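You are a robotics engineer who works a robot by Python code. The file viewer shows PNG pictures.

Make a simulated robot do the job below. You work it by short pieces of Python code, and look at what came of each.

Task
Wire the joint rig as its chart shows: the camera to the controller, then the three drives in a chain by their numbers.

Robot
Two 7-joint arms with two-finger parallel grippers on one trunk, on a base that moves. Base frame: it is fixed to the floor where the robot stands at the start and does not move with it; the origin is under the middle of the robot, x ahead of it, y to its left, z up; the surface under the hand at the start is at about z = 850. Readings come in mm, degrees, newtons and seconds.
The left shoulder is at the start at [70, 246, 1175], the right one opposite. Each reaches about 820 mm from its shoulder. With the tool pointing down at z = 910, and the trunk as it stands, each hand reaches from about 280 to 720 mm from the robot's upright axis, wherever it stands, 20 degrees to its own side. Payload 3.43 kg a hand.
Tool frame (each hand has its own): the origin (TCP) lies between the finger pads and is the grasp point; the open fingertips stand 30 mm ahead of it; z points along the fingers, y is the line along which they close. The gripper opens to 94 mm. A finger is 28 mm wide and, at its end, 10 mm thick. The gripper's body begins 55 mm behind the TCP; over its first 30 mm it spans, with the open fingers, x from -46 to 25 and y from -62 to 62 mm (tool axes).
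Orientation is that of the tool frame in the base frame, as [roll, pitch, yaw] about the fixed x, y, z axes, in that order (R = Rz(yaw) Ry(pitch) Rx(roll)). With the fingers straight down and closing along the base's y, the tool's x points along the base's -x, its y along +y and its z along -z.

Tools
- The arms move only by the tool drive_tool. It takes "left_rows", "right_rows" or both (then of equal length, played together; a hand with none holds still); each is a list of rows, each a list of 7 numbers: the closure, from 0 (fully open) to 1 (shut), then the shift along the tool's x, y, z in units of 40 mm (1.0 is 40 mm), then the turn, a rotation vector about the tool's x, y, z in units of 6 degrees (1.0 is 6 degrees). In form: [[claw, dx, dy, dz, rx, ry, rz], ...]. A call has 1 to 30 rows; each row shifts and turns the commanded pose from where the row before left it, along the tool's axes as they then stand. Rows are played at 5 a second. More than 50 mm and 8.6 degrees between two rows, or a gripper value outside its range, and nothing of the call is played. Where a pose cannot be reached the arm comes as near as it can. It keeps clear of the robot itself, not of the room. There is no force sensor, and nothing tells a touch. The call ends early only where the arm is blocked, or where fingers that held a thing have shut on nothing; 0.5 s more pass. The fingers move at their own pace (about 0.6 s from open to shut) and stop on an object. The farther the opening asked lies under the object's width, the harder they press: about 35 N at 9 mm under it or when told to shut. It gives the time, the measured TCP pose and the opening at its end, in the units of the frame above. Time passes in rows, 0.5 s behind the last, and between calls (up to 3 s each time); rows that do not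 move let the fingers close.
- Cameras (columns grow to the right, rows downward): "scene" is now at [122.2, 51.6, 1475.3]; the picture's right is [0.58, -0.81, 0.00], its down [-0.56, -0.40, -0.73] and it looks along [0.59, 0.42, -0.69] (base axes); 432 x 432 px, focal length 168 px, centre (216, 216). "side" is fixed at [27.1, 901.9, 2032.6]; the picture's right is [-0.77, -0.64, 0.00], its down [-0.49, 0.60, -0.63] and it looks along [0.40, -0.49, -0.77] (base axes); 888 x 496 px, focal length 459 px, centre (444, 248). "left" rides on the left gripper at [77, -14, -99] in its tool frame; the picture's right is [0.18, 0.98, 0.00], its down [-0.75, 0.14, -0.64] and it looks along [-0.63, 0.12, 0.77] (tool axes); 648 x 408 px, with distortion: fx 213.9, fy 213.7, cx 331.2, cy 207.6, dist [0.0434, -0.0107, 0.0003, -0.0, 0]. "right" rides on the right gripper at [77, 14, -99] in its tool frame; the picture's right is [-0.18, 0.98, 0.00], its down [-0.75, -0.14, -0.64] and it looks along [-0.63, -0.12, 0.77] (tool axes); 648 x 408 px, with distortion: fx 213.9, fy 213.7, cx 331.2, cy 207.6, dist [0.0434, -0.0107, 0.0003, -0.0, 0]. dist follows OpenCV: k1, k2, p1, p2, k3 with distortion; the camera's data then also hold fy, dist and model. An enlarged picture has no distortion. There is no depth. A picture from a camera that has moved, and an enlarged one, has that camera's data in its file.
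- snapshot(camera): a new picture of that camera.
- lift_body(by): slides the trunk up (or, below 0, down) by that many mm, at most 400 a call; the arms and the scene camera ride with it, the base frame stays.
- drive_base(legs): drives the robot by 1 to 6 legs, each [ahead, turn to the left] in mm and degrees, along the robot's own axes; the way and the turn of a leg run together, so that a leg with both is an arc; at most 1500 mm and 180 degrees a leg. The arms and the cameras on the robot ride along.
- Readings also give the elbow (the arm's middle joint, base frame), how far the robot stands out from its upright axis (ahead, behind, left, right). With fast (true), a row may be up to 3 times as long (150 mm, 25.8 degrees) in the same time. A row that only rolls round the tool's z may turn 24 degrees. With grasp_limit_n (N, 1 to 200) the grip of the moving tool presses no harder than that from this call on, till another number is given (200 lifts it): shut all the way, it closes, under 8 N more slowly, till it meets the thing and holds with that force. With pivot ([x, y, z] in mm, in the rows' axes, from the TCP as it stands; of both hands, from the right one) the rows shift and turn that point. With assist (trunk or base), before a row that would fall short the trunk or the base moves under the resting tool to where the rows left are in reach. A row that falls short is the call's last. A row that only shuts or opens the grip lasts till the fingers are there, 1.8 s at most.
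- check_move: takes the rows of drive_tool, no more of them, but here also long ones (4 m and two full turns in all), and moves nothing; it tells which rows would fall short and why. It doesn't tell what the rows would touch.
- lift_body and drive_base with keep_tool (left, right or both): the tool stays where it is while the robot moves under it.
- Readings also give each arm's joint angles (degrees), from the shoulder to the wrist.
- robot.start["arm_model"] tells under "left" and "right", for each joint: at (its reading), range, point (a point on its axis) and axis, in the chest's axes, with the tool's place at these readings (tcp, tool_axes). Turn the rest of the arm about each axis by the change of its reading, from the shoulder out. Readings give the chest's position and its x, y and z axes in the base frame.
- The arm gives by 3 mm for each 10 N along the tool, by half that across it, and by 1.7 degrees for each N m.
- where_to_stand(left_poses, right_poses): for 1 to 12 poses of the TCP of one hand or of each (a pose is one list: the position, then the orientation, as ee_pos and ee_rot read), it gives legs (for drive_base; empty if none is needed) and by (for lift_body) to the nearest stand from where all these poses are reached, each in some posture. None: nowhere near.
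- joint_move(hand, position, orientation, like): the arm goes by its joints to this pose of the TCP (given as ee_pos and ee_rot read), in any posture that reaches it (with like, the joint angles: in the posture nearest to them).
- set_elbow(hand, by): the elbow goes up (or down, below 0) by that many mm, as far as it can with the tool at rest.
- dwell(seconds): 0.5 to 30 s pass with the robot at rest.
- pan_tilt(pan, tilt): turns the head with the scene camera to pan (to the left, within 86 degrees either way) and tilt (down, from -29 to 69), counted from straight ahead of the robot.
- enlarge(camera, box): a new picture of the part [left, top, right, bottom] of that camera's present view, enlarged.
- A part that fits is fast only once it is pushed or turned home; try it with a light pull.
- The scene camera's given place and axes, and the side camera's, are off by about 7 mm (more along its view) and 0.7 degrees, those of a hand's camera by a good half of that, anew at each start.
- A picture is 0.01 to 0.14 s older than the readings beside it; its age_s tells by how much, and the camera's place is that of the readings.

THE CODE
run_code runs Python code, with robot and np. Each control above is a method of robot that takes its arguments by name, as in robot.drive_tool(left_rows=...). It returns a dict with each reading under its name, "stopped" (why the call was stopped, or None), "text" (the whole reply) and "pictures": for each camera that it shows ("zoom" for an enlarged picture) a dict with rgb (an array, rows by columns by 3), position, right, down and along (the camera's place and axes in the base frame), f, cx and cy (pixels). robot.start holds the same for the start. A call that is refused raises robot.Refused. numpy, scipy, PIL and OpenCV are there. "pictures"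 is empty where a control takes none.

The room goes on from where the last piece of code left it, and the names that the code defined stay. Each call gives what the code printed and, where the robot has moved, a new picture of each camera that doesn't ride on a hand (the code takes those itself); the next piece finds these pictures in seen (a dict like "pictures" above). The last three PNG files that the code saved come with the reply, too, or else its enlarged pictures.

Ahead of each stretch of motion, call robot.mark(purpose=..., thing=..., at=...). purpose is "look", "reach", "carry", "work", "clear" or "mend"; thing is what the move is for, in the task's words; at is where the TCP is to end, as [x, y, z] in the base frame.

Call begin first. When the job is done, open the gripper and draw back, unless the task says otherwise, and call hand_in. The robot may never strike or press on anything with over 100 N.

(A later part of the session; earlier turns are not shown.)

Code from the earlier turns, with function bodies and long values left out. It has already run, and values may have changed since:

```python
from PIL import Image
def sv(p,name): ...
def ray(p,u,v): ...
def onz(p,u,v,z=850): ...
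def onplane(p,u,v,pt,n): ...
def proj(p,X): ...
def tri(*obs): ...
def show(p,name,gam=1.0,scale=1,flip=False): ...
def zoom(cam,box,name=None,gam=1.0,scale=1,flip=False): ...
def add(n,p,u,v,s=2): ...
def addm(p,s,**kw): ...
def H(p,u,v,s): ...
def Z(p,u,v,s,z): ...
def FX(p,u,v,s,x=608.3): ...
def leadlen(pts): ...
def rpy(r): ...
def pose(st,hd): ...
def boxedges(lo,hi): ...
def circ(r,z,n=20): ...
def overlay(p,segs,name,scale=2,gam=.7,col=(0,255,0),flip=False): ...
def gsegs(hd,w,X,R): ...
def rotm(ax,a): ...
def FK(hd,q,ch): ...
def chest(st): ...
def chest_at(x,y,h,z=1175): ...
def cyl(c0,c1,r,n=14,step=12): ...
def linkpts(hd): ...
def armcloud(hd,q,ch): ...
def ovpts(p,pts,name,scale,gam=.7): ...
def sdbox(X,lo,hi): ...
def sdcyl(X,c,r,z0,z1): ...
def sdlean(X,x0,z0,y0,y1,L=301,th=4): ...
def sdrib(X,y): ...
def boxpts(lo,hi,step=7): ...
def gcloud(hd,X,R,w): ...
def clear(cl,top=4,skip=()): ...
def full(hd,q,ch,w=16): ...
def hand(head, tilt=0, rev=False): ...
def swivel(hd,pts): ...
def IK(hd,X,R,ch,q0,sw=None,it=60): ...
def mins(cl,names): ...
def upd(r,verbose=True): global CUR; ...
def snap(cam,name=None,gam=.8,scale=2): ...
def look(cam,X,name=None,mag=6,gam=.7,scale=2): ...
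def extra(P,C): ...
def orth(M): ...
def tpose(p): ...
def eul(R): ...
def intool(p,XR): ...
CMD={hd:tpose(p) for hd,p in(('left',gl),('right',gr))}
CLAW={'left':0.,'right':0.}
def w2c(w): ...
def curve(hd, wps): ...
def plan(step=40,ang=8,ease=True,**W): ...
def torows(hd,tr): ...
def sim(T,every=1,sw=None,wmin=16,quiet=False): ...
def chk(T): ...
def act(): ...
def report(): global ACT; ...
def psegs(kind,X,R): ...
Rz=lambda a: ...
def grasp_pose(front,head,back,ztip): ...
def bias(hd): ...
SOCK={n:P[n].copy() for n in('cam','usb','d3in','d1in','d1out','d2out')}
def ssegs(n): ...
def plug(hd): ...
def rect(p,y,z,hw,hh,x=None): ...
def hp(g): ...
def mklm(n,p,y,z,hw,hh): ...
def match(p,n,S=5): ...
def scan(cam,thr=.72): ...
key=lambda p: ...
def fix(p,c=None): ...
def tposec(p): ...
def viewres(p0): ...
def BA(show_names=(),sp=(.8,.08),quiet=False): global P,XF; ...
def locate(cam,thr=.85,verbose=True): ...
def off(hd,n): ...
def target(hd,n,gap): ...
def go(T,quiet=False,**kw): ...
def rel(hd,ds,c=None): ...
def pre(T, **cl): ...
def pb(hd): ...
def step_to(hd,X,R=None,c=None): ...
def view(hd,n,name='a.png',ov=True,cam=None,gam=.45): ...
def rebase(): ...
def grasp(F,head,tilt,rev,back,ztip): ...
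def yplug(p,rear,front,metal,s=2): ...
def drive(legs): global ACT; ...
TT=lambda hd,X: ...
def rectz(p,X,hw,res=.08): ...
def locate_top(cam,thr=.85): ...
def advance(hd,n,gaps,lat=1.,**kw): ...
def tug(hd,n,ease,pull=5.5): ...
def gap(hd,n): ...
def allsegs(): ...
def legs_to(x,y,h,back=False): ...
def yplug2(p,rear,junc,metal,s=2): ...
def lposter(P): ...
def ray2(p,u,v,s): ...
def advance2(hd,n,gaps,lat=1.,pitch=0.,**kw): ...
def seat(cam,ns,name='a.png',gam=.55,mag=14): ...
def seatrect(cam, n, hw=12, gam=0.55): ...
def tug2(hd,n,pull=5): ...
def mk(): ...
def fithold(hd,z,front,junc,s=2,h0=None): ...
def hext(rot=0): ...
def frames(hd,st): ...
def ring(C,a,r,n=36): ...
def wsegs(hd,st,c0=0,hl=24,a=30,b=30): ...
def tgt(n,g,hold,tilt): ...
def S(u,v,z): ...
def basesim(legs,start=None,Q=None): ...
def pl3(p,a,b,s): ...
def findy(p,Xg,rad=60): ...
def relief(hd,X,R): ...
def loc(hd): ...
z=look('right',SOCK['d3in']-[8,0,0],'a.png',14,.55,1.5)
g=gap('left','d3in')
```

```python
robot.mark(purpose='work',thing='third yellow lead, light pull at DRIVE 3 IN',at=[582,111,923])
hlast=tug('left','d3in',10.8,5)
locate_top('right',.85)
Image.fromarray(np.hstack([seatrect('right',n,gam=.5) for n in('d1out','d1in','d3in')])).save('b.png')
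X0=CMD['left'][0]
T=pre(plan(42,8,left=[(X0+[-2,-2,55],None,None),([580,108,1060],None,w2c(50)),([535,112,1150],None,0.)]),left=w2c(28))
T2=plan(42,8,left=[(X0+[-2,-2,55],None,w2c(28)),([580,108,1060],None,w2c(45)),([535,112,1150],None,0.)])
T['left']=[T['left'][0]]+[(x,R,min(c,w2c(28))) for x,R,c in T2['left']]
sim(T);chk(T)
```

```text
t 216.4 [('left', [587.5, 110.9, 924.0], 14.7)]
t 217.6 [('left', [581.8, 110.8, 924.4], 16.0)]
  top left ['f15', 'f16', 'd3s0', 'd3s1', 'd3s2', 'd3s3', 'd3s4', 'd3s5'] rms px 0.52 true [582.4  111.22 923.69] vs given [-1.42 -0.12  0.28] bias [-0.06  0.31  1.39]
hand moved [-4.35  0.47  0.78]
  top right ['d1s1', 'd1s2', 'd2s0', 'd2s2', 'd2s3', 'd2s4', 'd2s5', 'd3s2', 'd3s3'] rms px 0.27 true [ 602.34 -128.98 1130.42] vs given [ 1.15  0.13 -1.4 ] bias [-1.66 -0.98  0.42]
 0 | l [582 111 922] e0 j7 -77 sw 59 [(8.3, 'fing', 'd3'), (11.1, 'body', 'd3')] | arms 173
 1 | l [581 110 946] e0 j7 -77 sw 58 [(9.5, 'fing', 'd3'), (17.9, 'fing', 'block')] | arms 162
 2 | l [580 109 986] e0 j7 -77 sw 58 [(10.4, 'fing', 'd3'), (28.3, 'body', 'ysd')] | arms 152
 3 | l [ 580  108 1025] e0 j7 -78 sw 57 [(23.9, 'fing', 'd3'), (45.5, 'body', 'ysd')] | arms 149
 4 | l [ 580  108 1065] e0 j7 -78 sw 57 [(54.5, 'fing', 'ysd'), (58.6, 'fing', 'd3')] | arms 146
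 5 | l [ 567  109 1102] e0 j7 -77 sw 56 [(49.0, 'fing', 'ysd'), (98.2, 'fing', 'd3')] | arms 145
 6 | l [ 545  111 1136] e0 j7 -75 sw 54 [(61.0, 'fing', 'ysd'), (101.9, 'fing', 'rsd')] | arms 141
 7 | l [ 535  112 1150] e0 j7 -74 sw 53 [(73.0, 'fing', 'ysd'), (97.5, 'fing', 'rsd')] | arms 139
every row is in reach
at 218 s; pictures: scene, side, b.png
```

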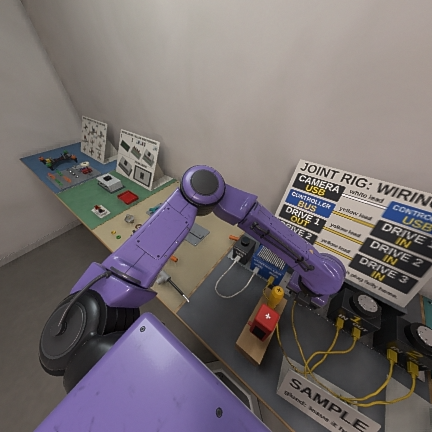

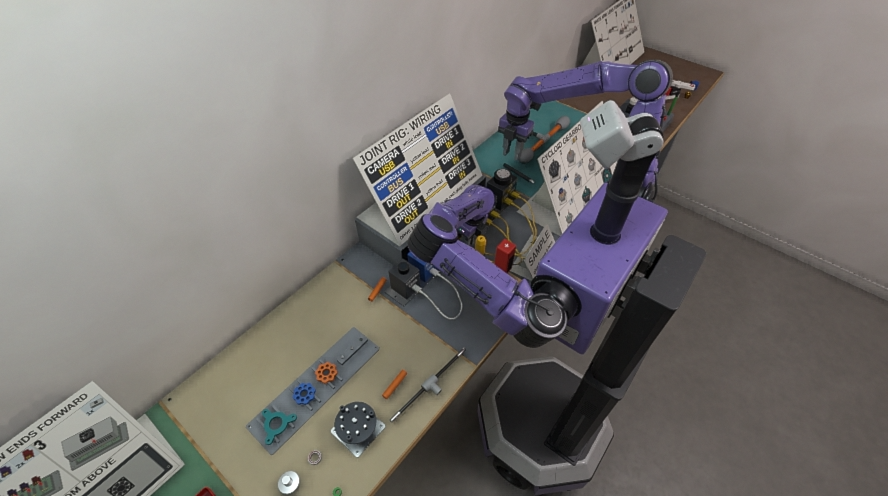

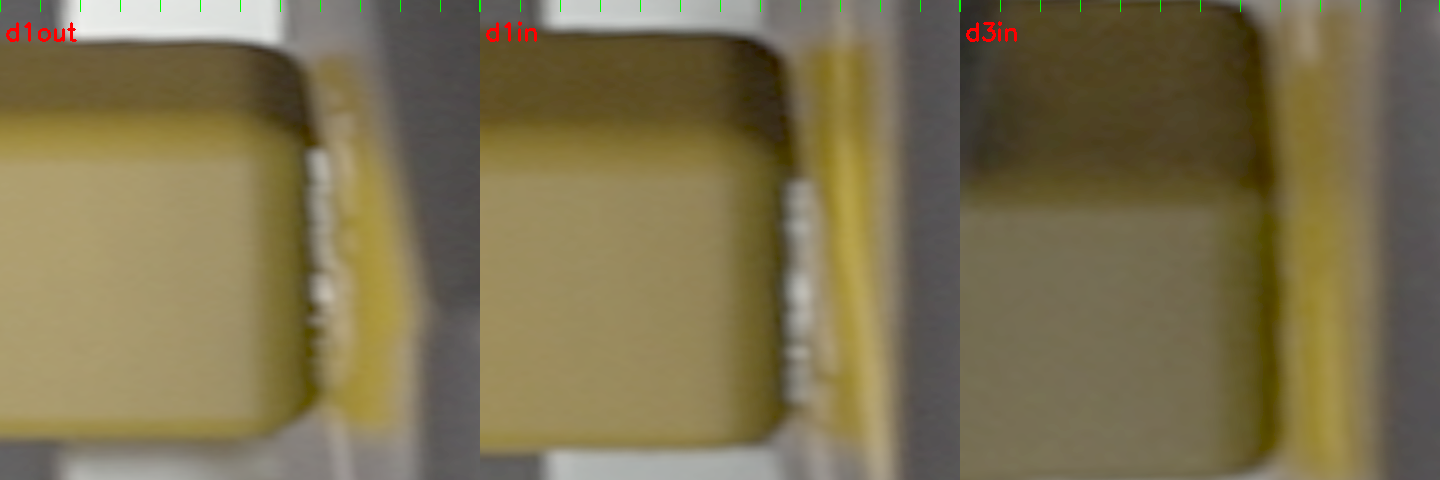

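```python
T=plan(42,8,left=[(X0+[-2,-2,55],None,w2c(28)),([578,108,1060],None,w2c(45)),([538,112,1155],None,0.)],right=[([606,-126,1142],None,None),([608,-123,1156],None,w2c(45)),([608,-120,1170],None,0.)])
T['left']=[(CMD['left'][0],CMD['left'][1],w2c(28))]+[(x,R,min(c,w2c(28))) for x,R,c in T['left']];T['right']=[(*CMD['right'],CLAW['right'])]+T['right']
txt=robot.check_move(**{hd+'_rows':torows(hd,t) for hd,t in T.items()})['text'];print(txt)
assert 'every row is in reach' in txt
robot.mark(purpose='clear',thing='third yellow lead, plug in DRIVE 3 IN',at=[538,112,1155])
r=go(T,grasp_limit_n=200)
locate_top('left',.85);locate_top('right',.85)
N=['cam','usb','bus','d3in','d1in','d1out','d2in','d2out']
ims=[seatrect('left',n,gam=.6) for n in N]
Image.fromarray(np.vstack([np.hstack(ims[:4]),np.hstack(ims[4:])])).resize((1600,800)).save('a.png')
zoom('left',[130,0,580,283],'b.png',.65,2.2)
look('scene',np.array([560,50,930]),'c.png',1.6,.7,2.6);
```

```text
every row is in reach
stopped: None t 220.0 base [140.2, 130.8, 2.2] chest [139.6, 133.0, 1174.7]
  left [536.9, 111.3, 1153.1] [-179.6, -7.1, -0.1] w 94.1 q [133.2, 13.9, 76.1, 100.5, -26.6, -96.9, -73.2] sw 54
  right [607.1, -118.5, 1170.4] [-179.9, 0.1, -84.7] w 94.0 q [169.7, 26.1, 14.7, 104.3, 125.4, 87.6, 81.3] sw 31
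  act left [ 537.46  110.78 1152.64] err [-0.54 -1.22 -2.36] rot err [ 0.24 -0.11  0.25] [(75.5, 'fing', 'ysd'), (101.1, 'fing', 'rsd')]
  act right [ 605.11 -118.92 1171.84] err [-2.89  1.08  1.84] rot err [ 0.02 -0.1   0.06] [(41.1, 'fing', 'poster'), (95.3, 'fing', 'rib')]
  top left ['f1', 'f3', 'f5', 'f7', 'f9', 'f11', 'f13', 'f15', 'f16', 'd1s0', 'd1s1', 'd1s2', 'd1s3', 'd1s4', 'd1s5', 'd2s0', 'd2s1', 'd2s2', 'd2s3', 'd2s4', 'd2s5', 'd3s0', 'd3s1', 'd3s2', 'd3s3'] rms px 0.52 true [ 536.91  111.6  1152.39] vs given [-0.55  0.82 -0.25] bias [-1.09 -0.4  -2.61]
  top right ['d1s1', 'd1s2', 'd2s0', 'd2s1', 'd2s2', 'd2s3', 'd2s4', 'd2s5', 'd3s0', 'd3s1', 'd3s2', 'd3s3'] rms px 0.26 true [ 606.02 -119.43 1170.68] vs given [ 0.91 -0.51 -1.16] bias [-1.98  0.57  0.68]
at 220 s; pictures: scene, side, a.png, b.png, c.png
```

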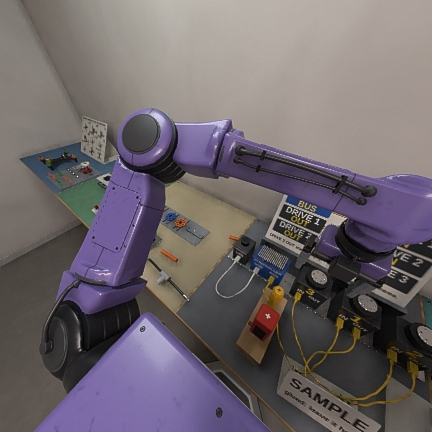

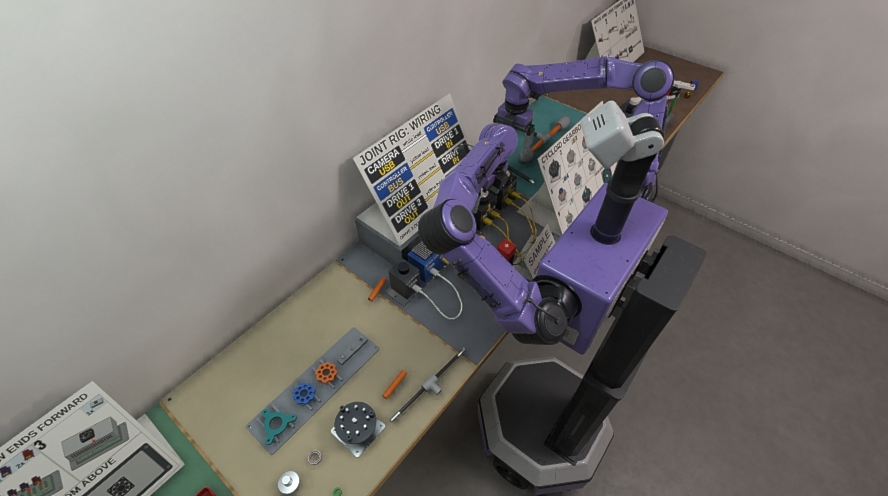

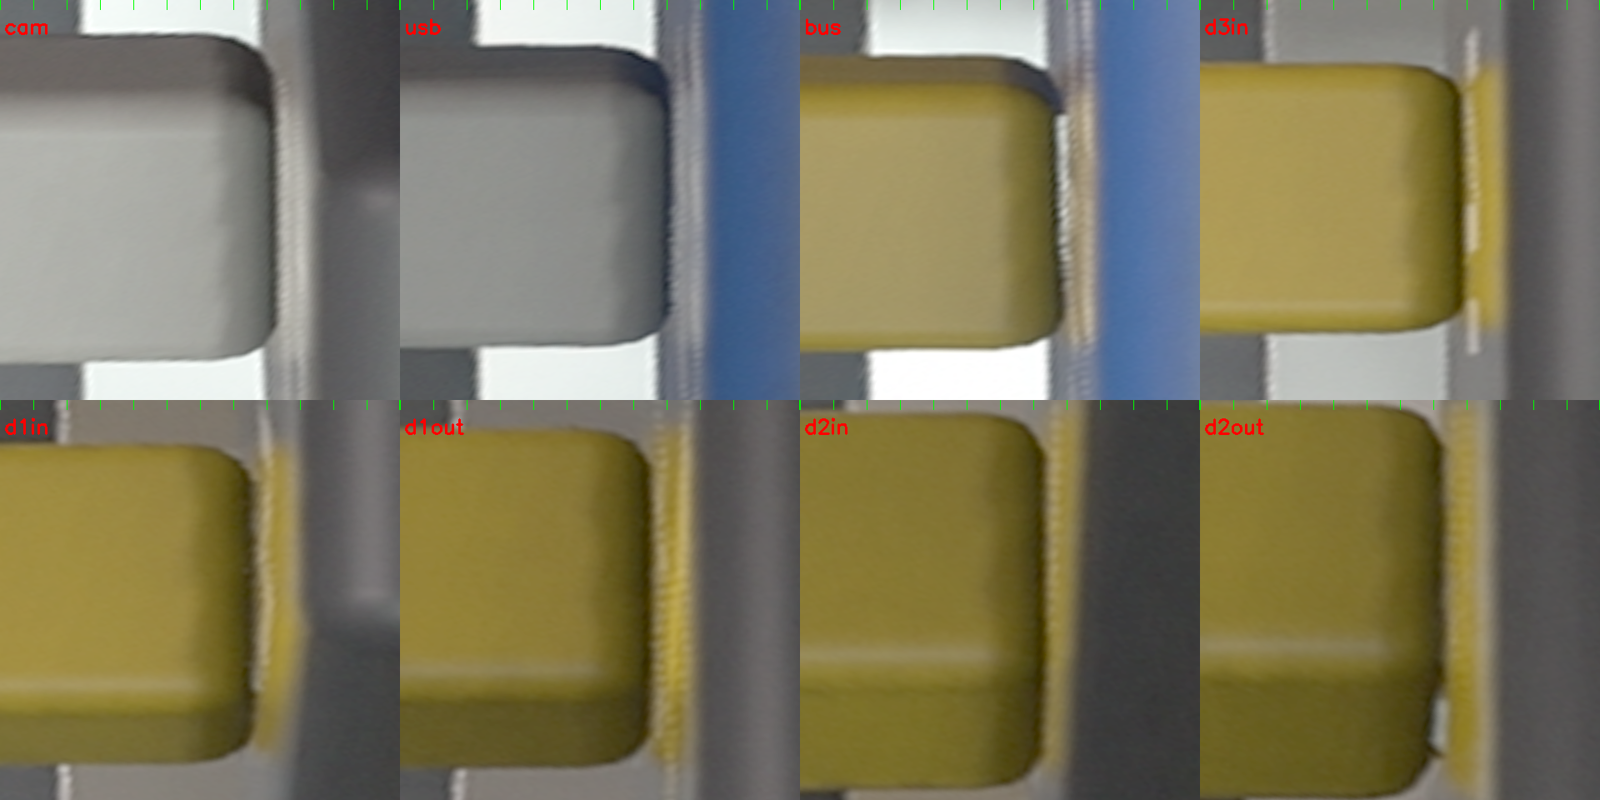

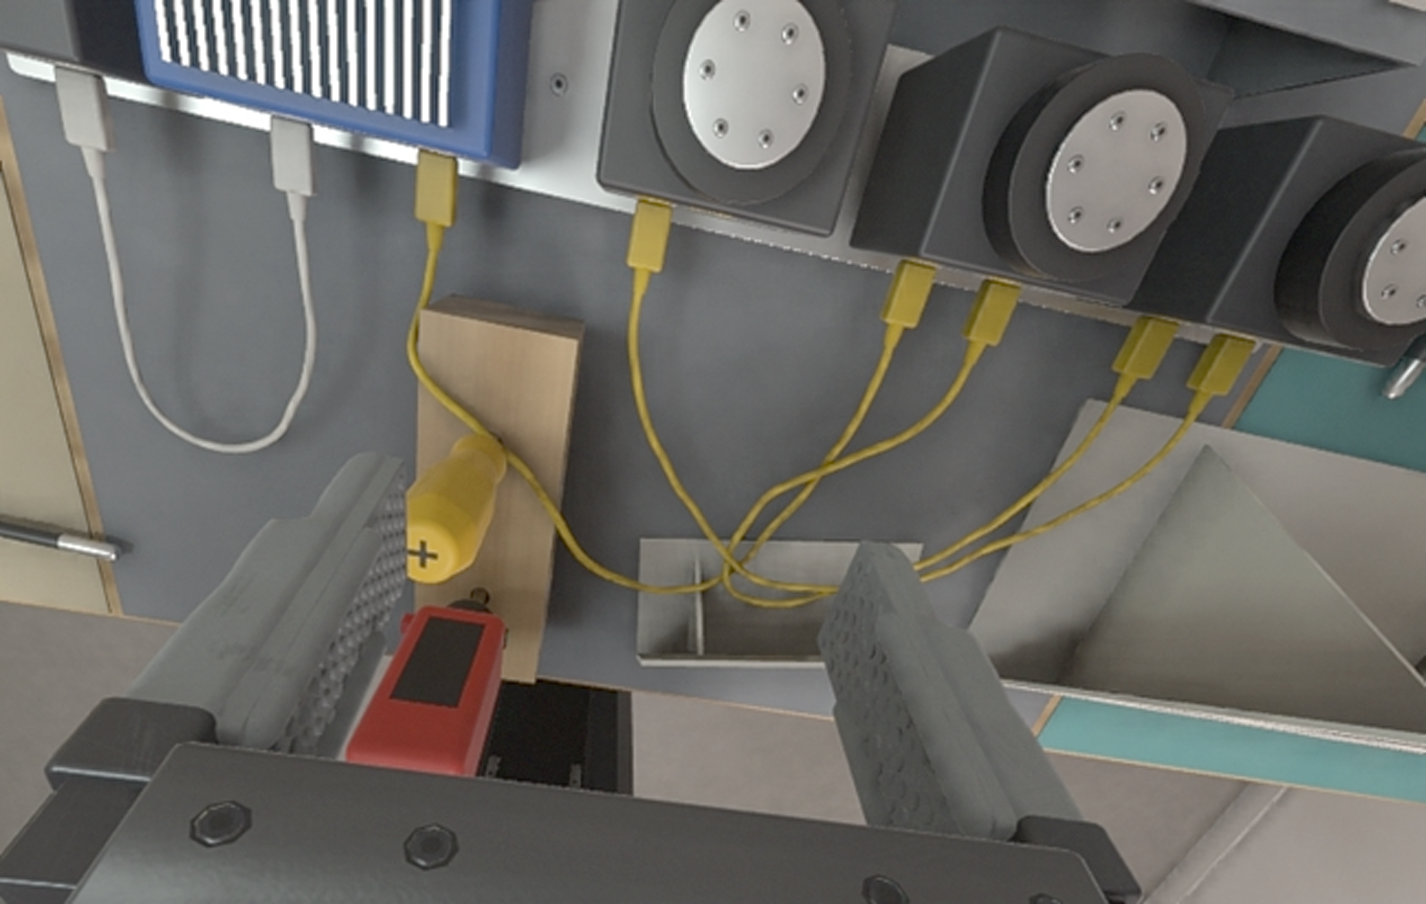

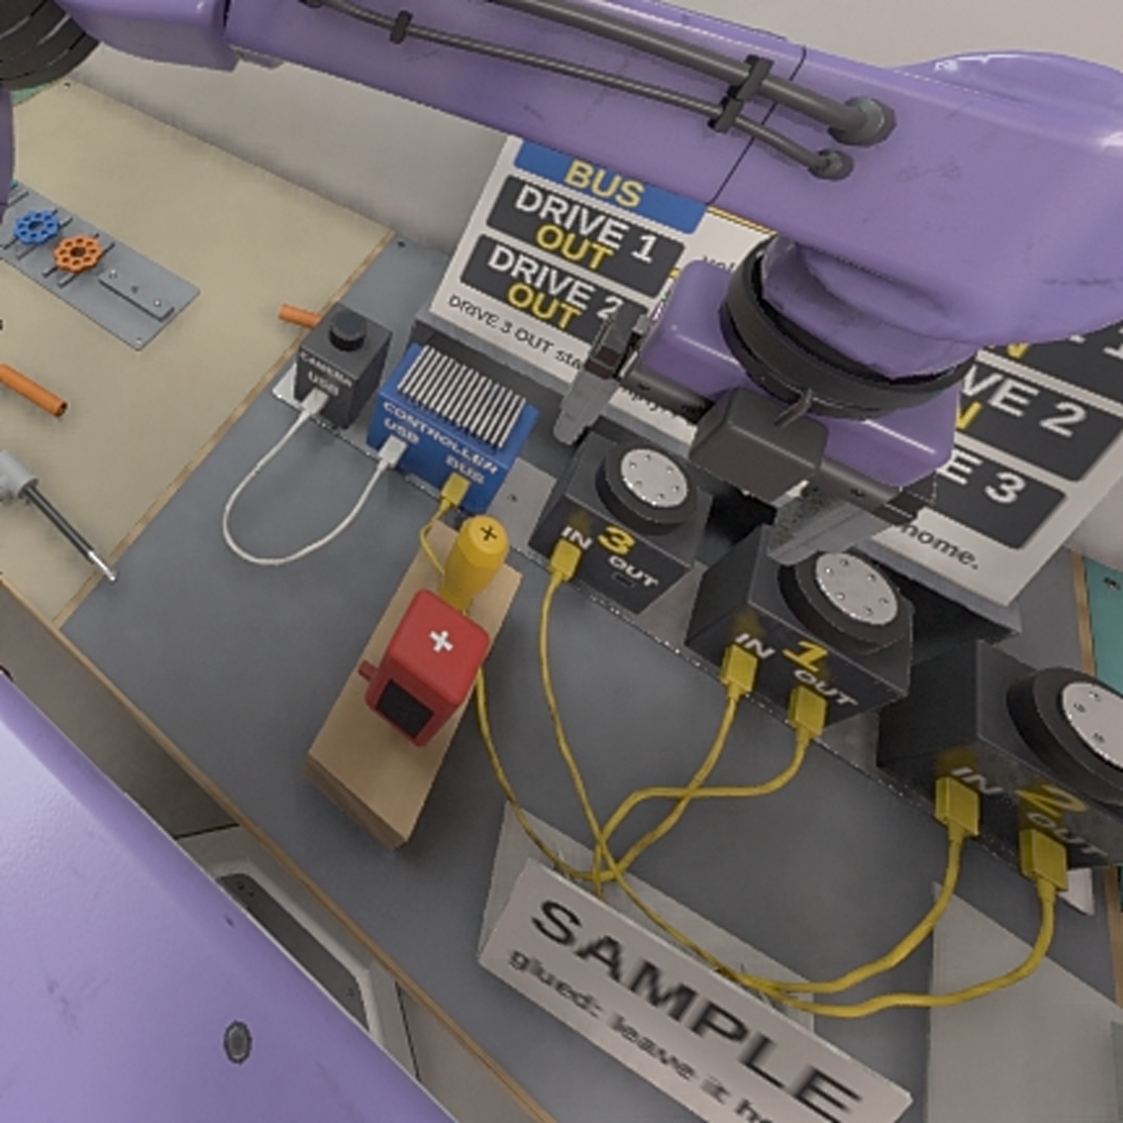

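```python
Image.fromarray(np.hstack([seatrect('right',n,gam=.5) for n in('d1out','d2in','d2out')])).save('a.png')
s0=robot.start['pictures']['side']['rgb'];s1=snap('side')['rgb']
Image.fromarray(np.vstack([s0[:,120:780],s1[:,120:780]])).resize((1122,1686),Image.BICUBIC).save('b.png')
look('side',np.array([590,-150,895]),'c.png',16,.6,1.3);
```

```text
at 220 s; pictures: a.png, b.png, c.png
```

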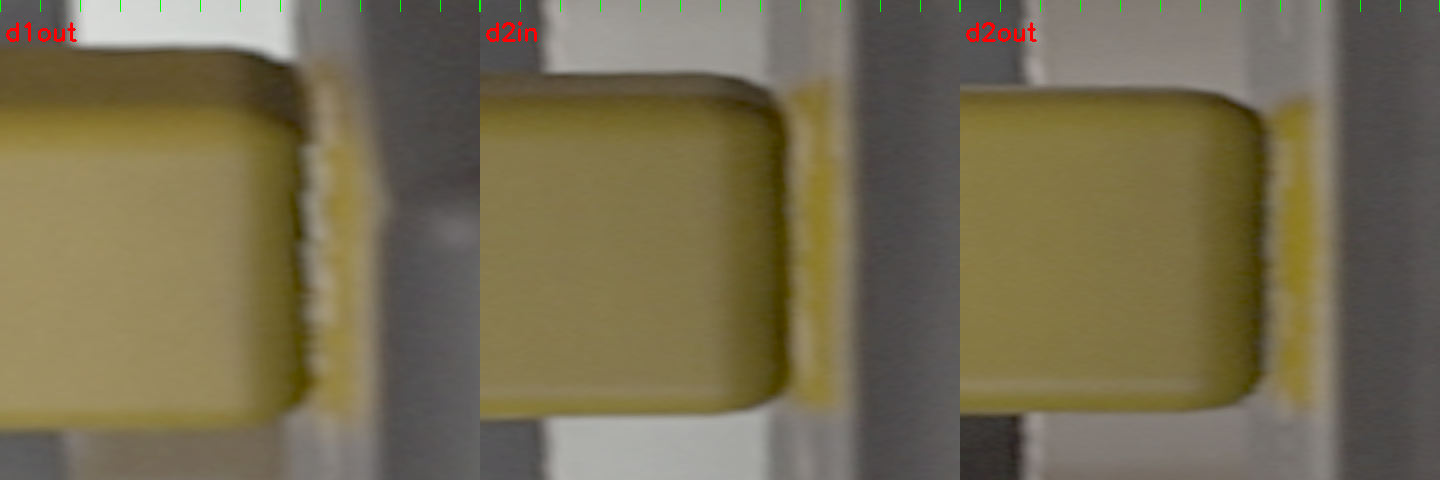

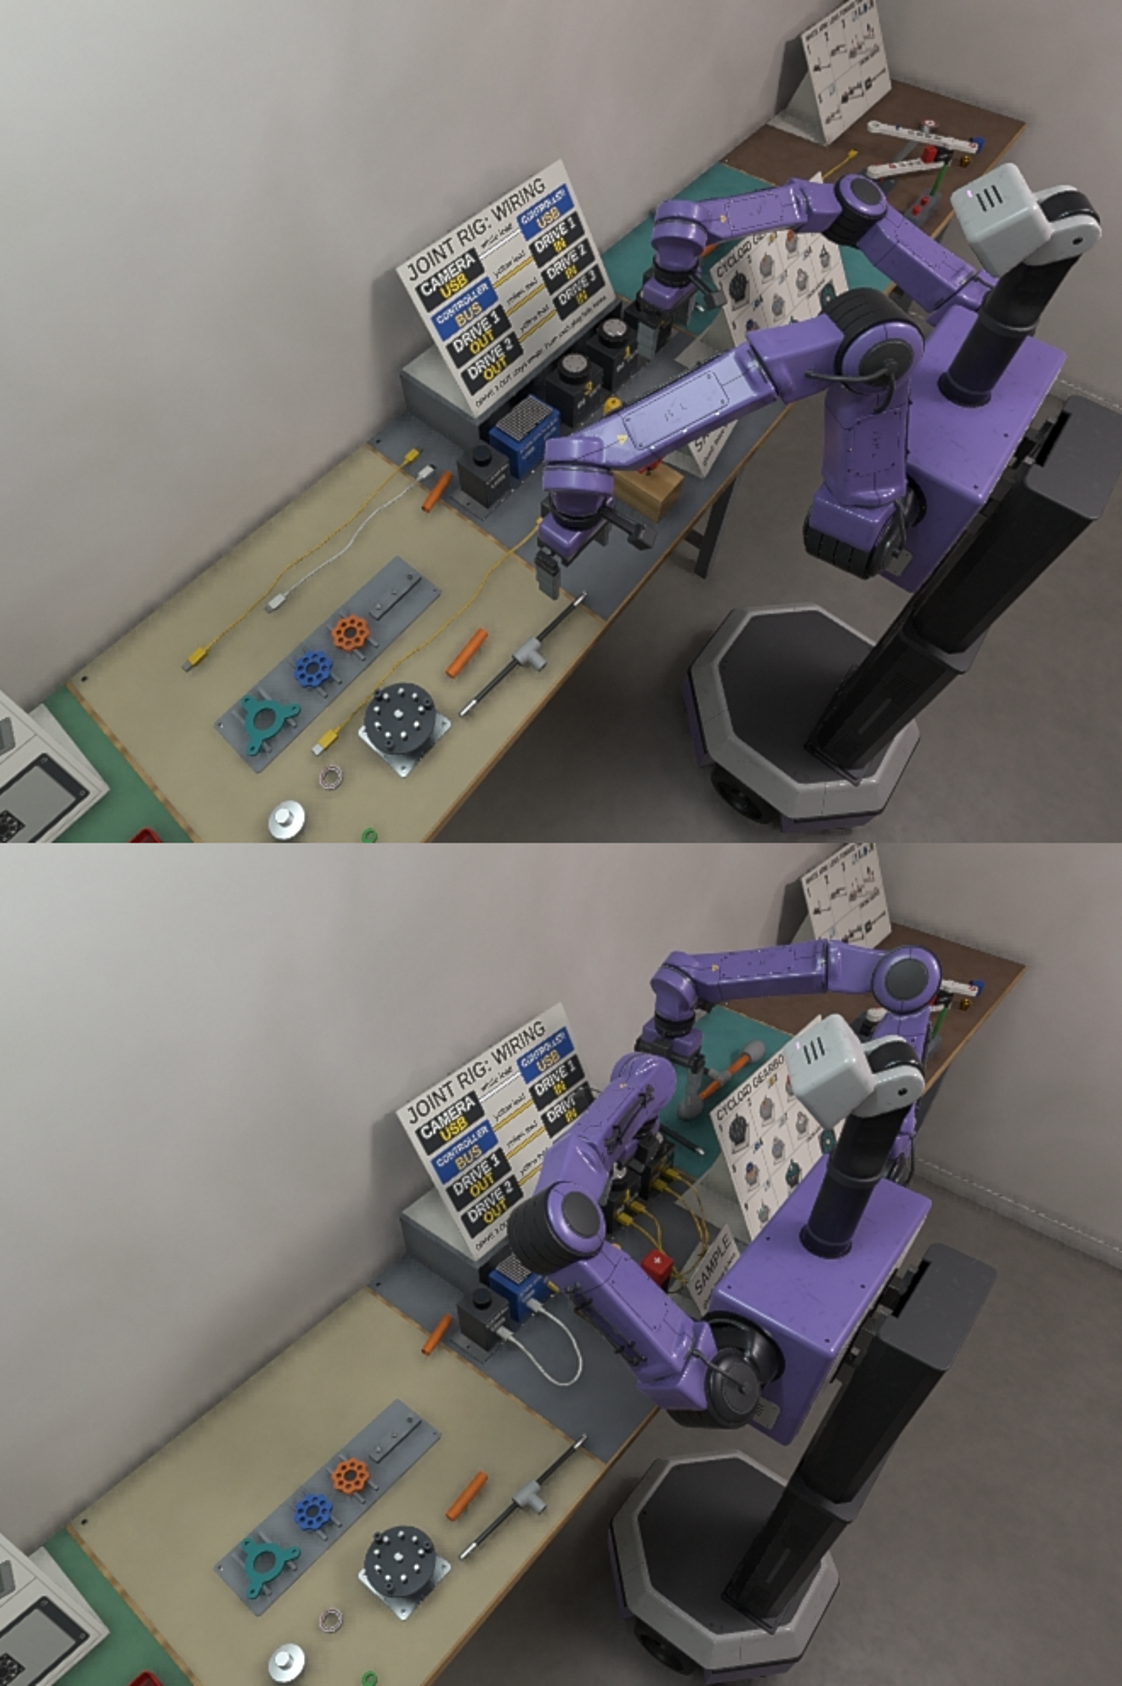

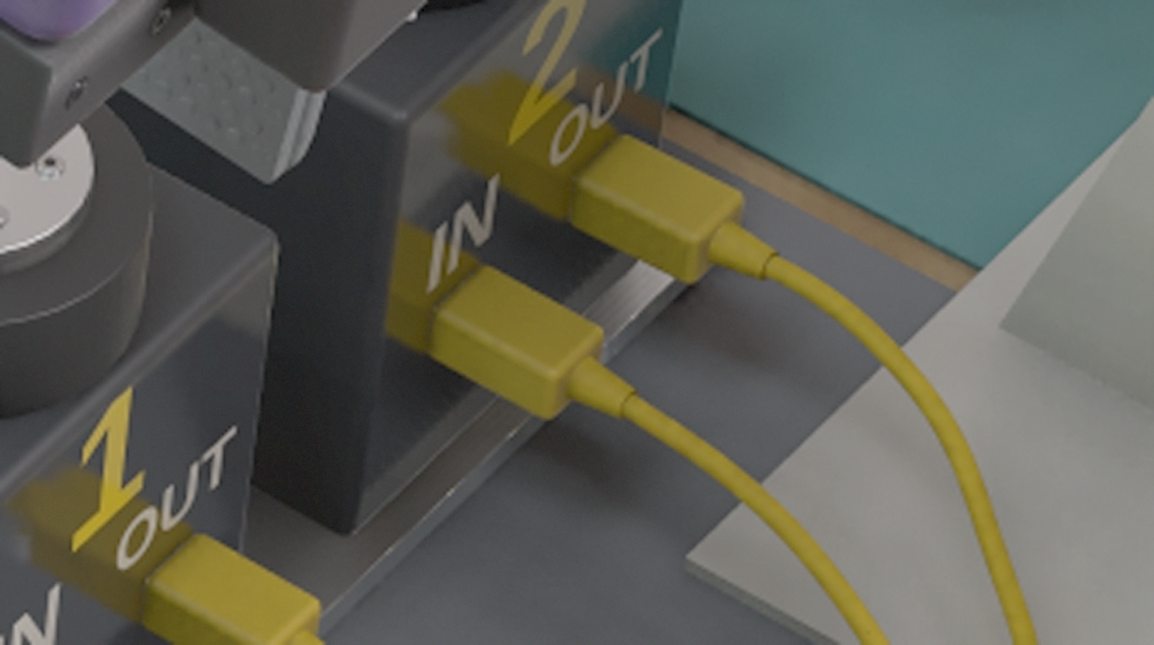

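Request:
hand_in()

```text
Handed in.
```

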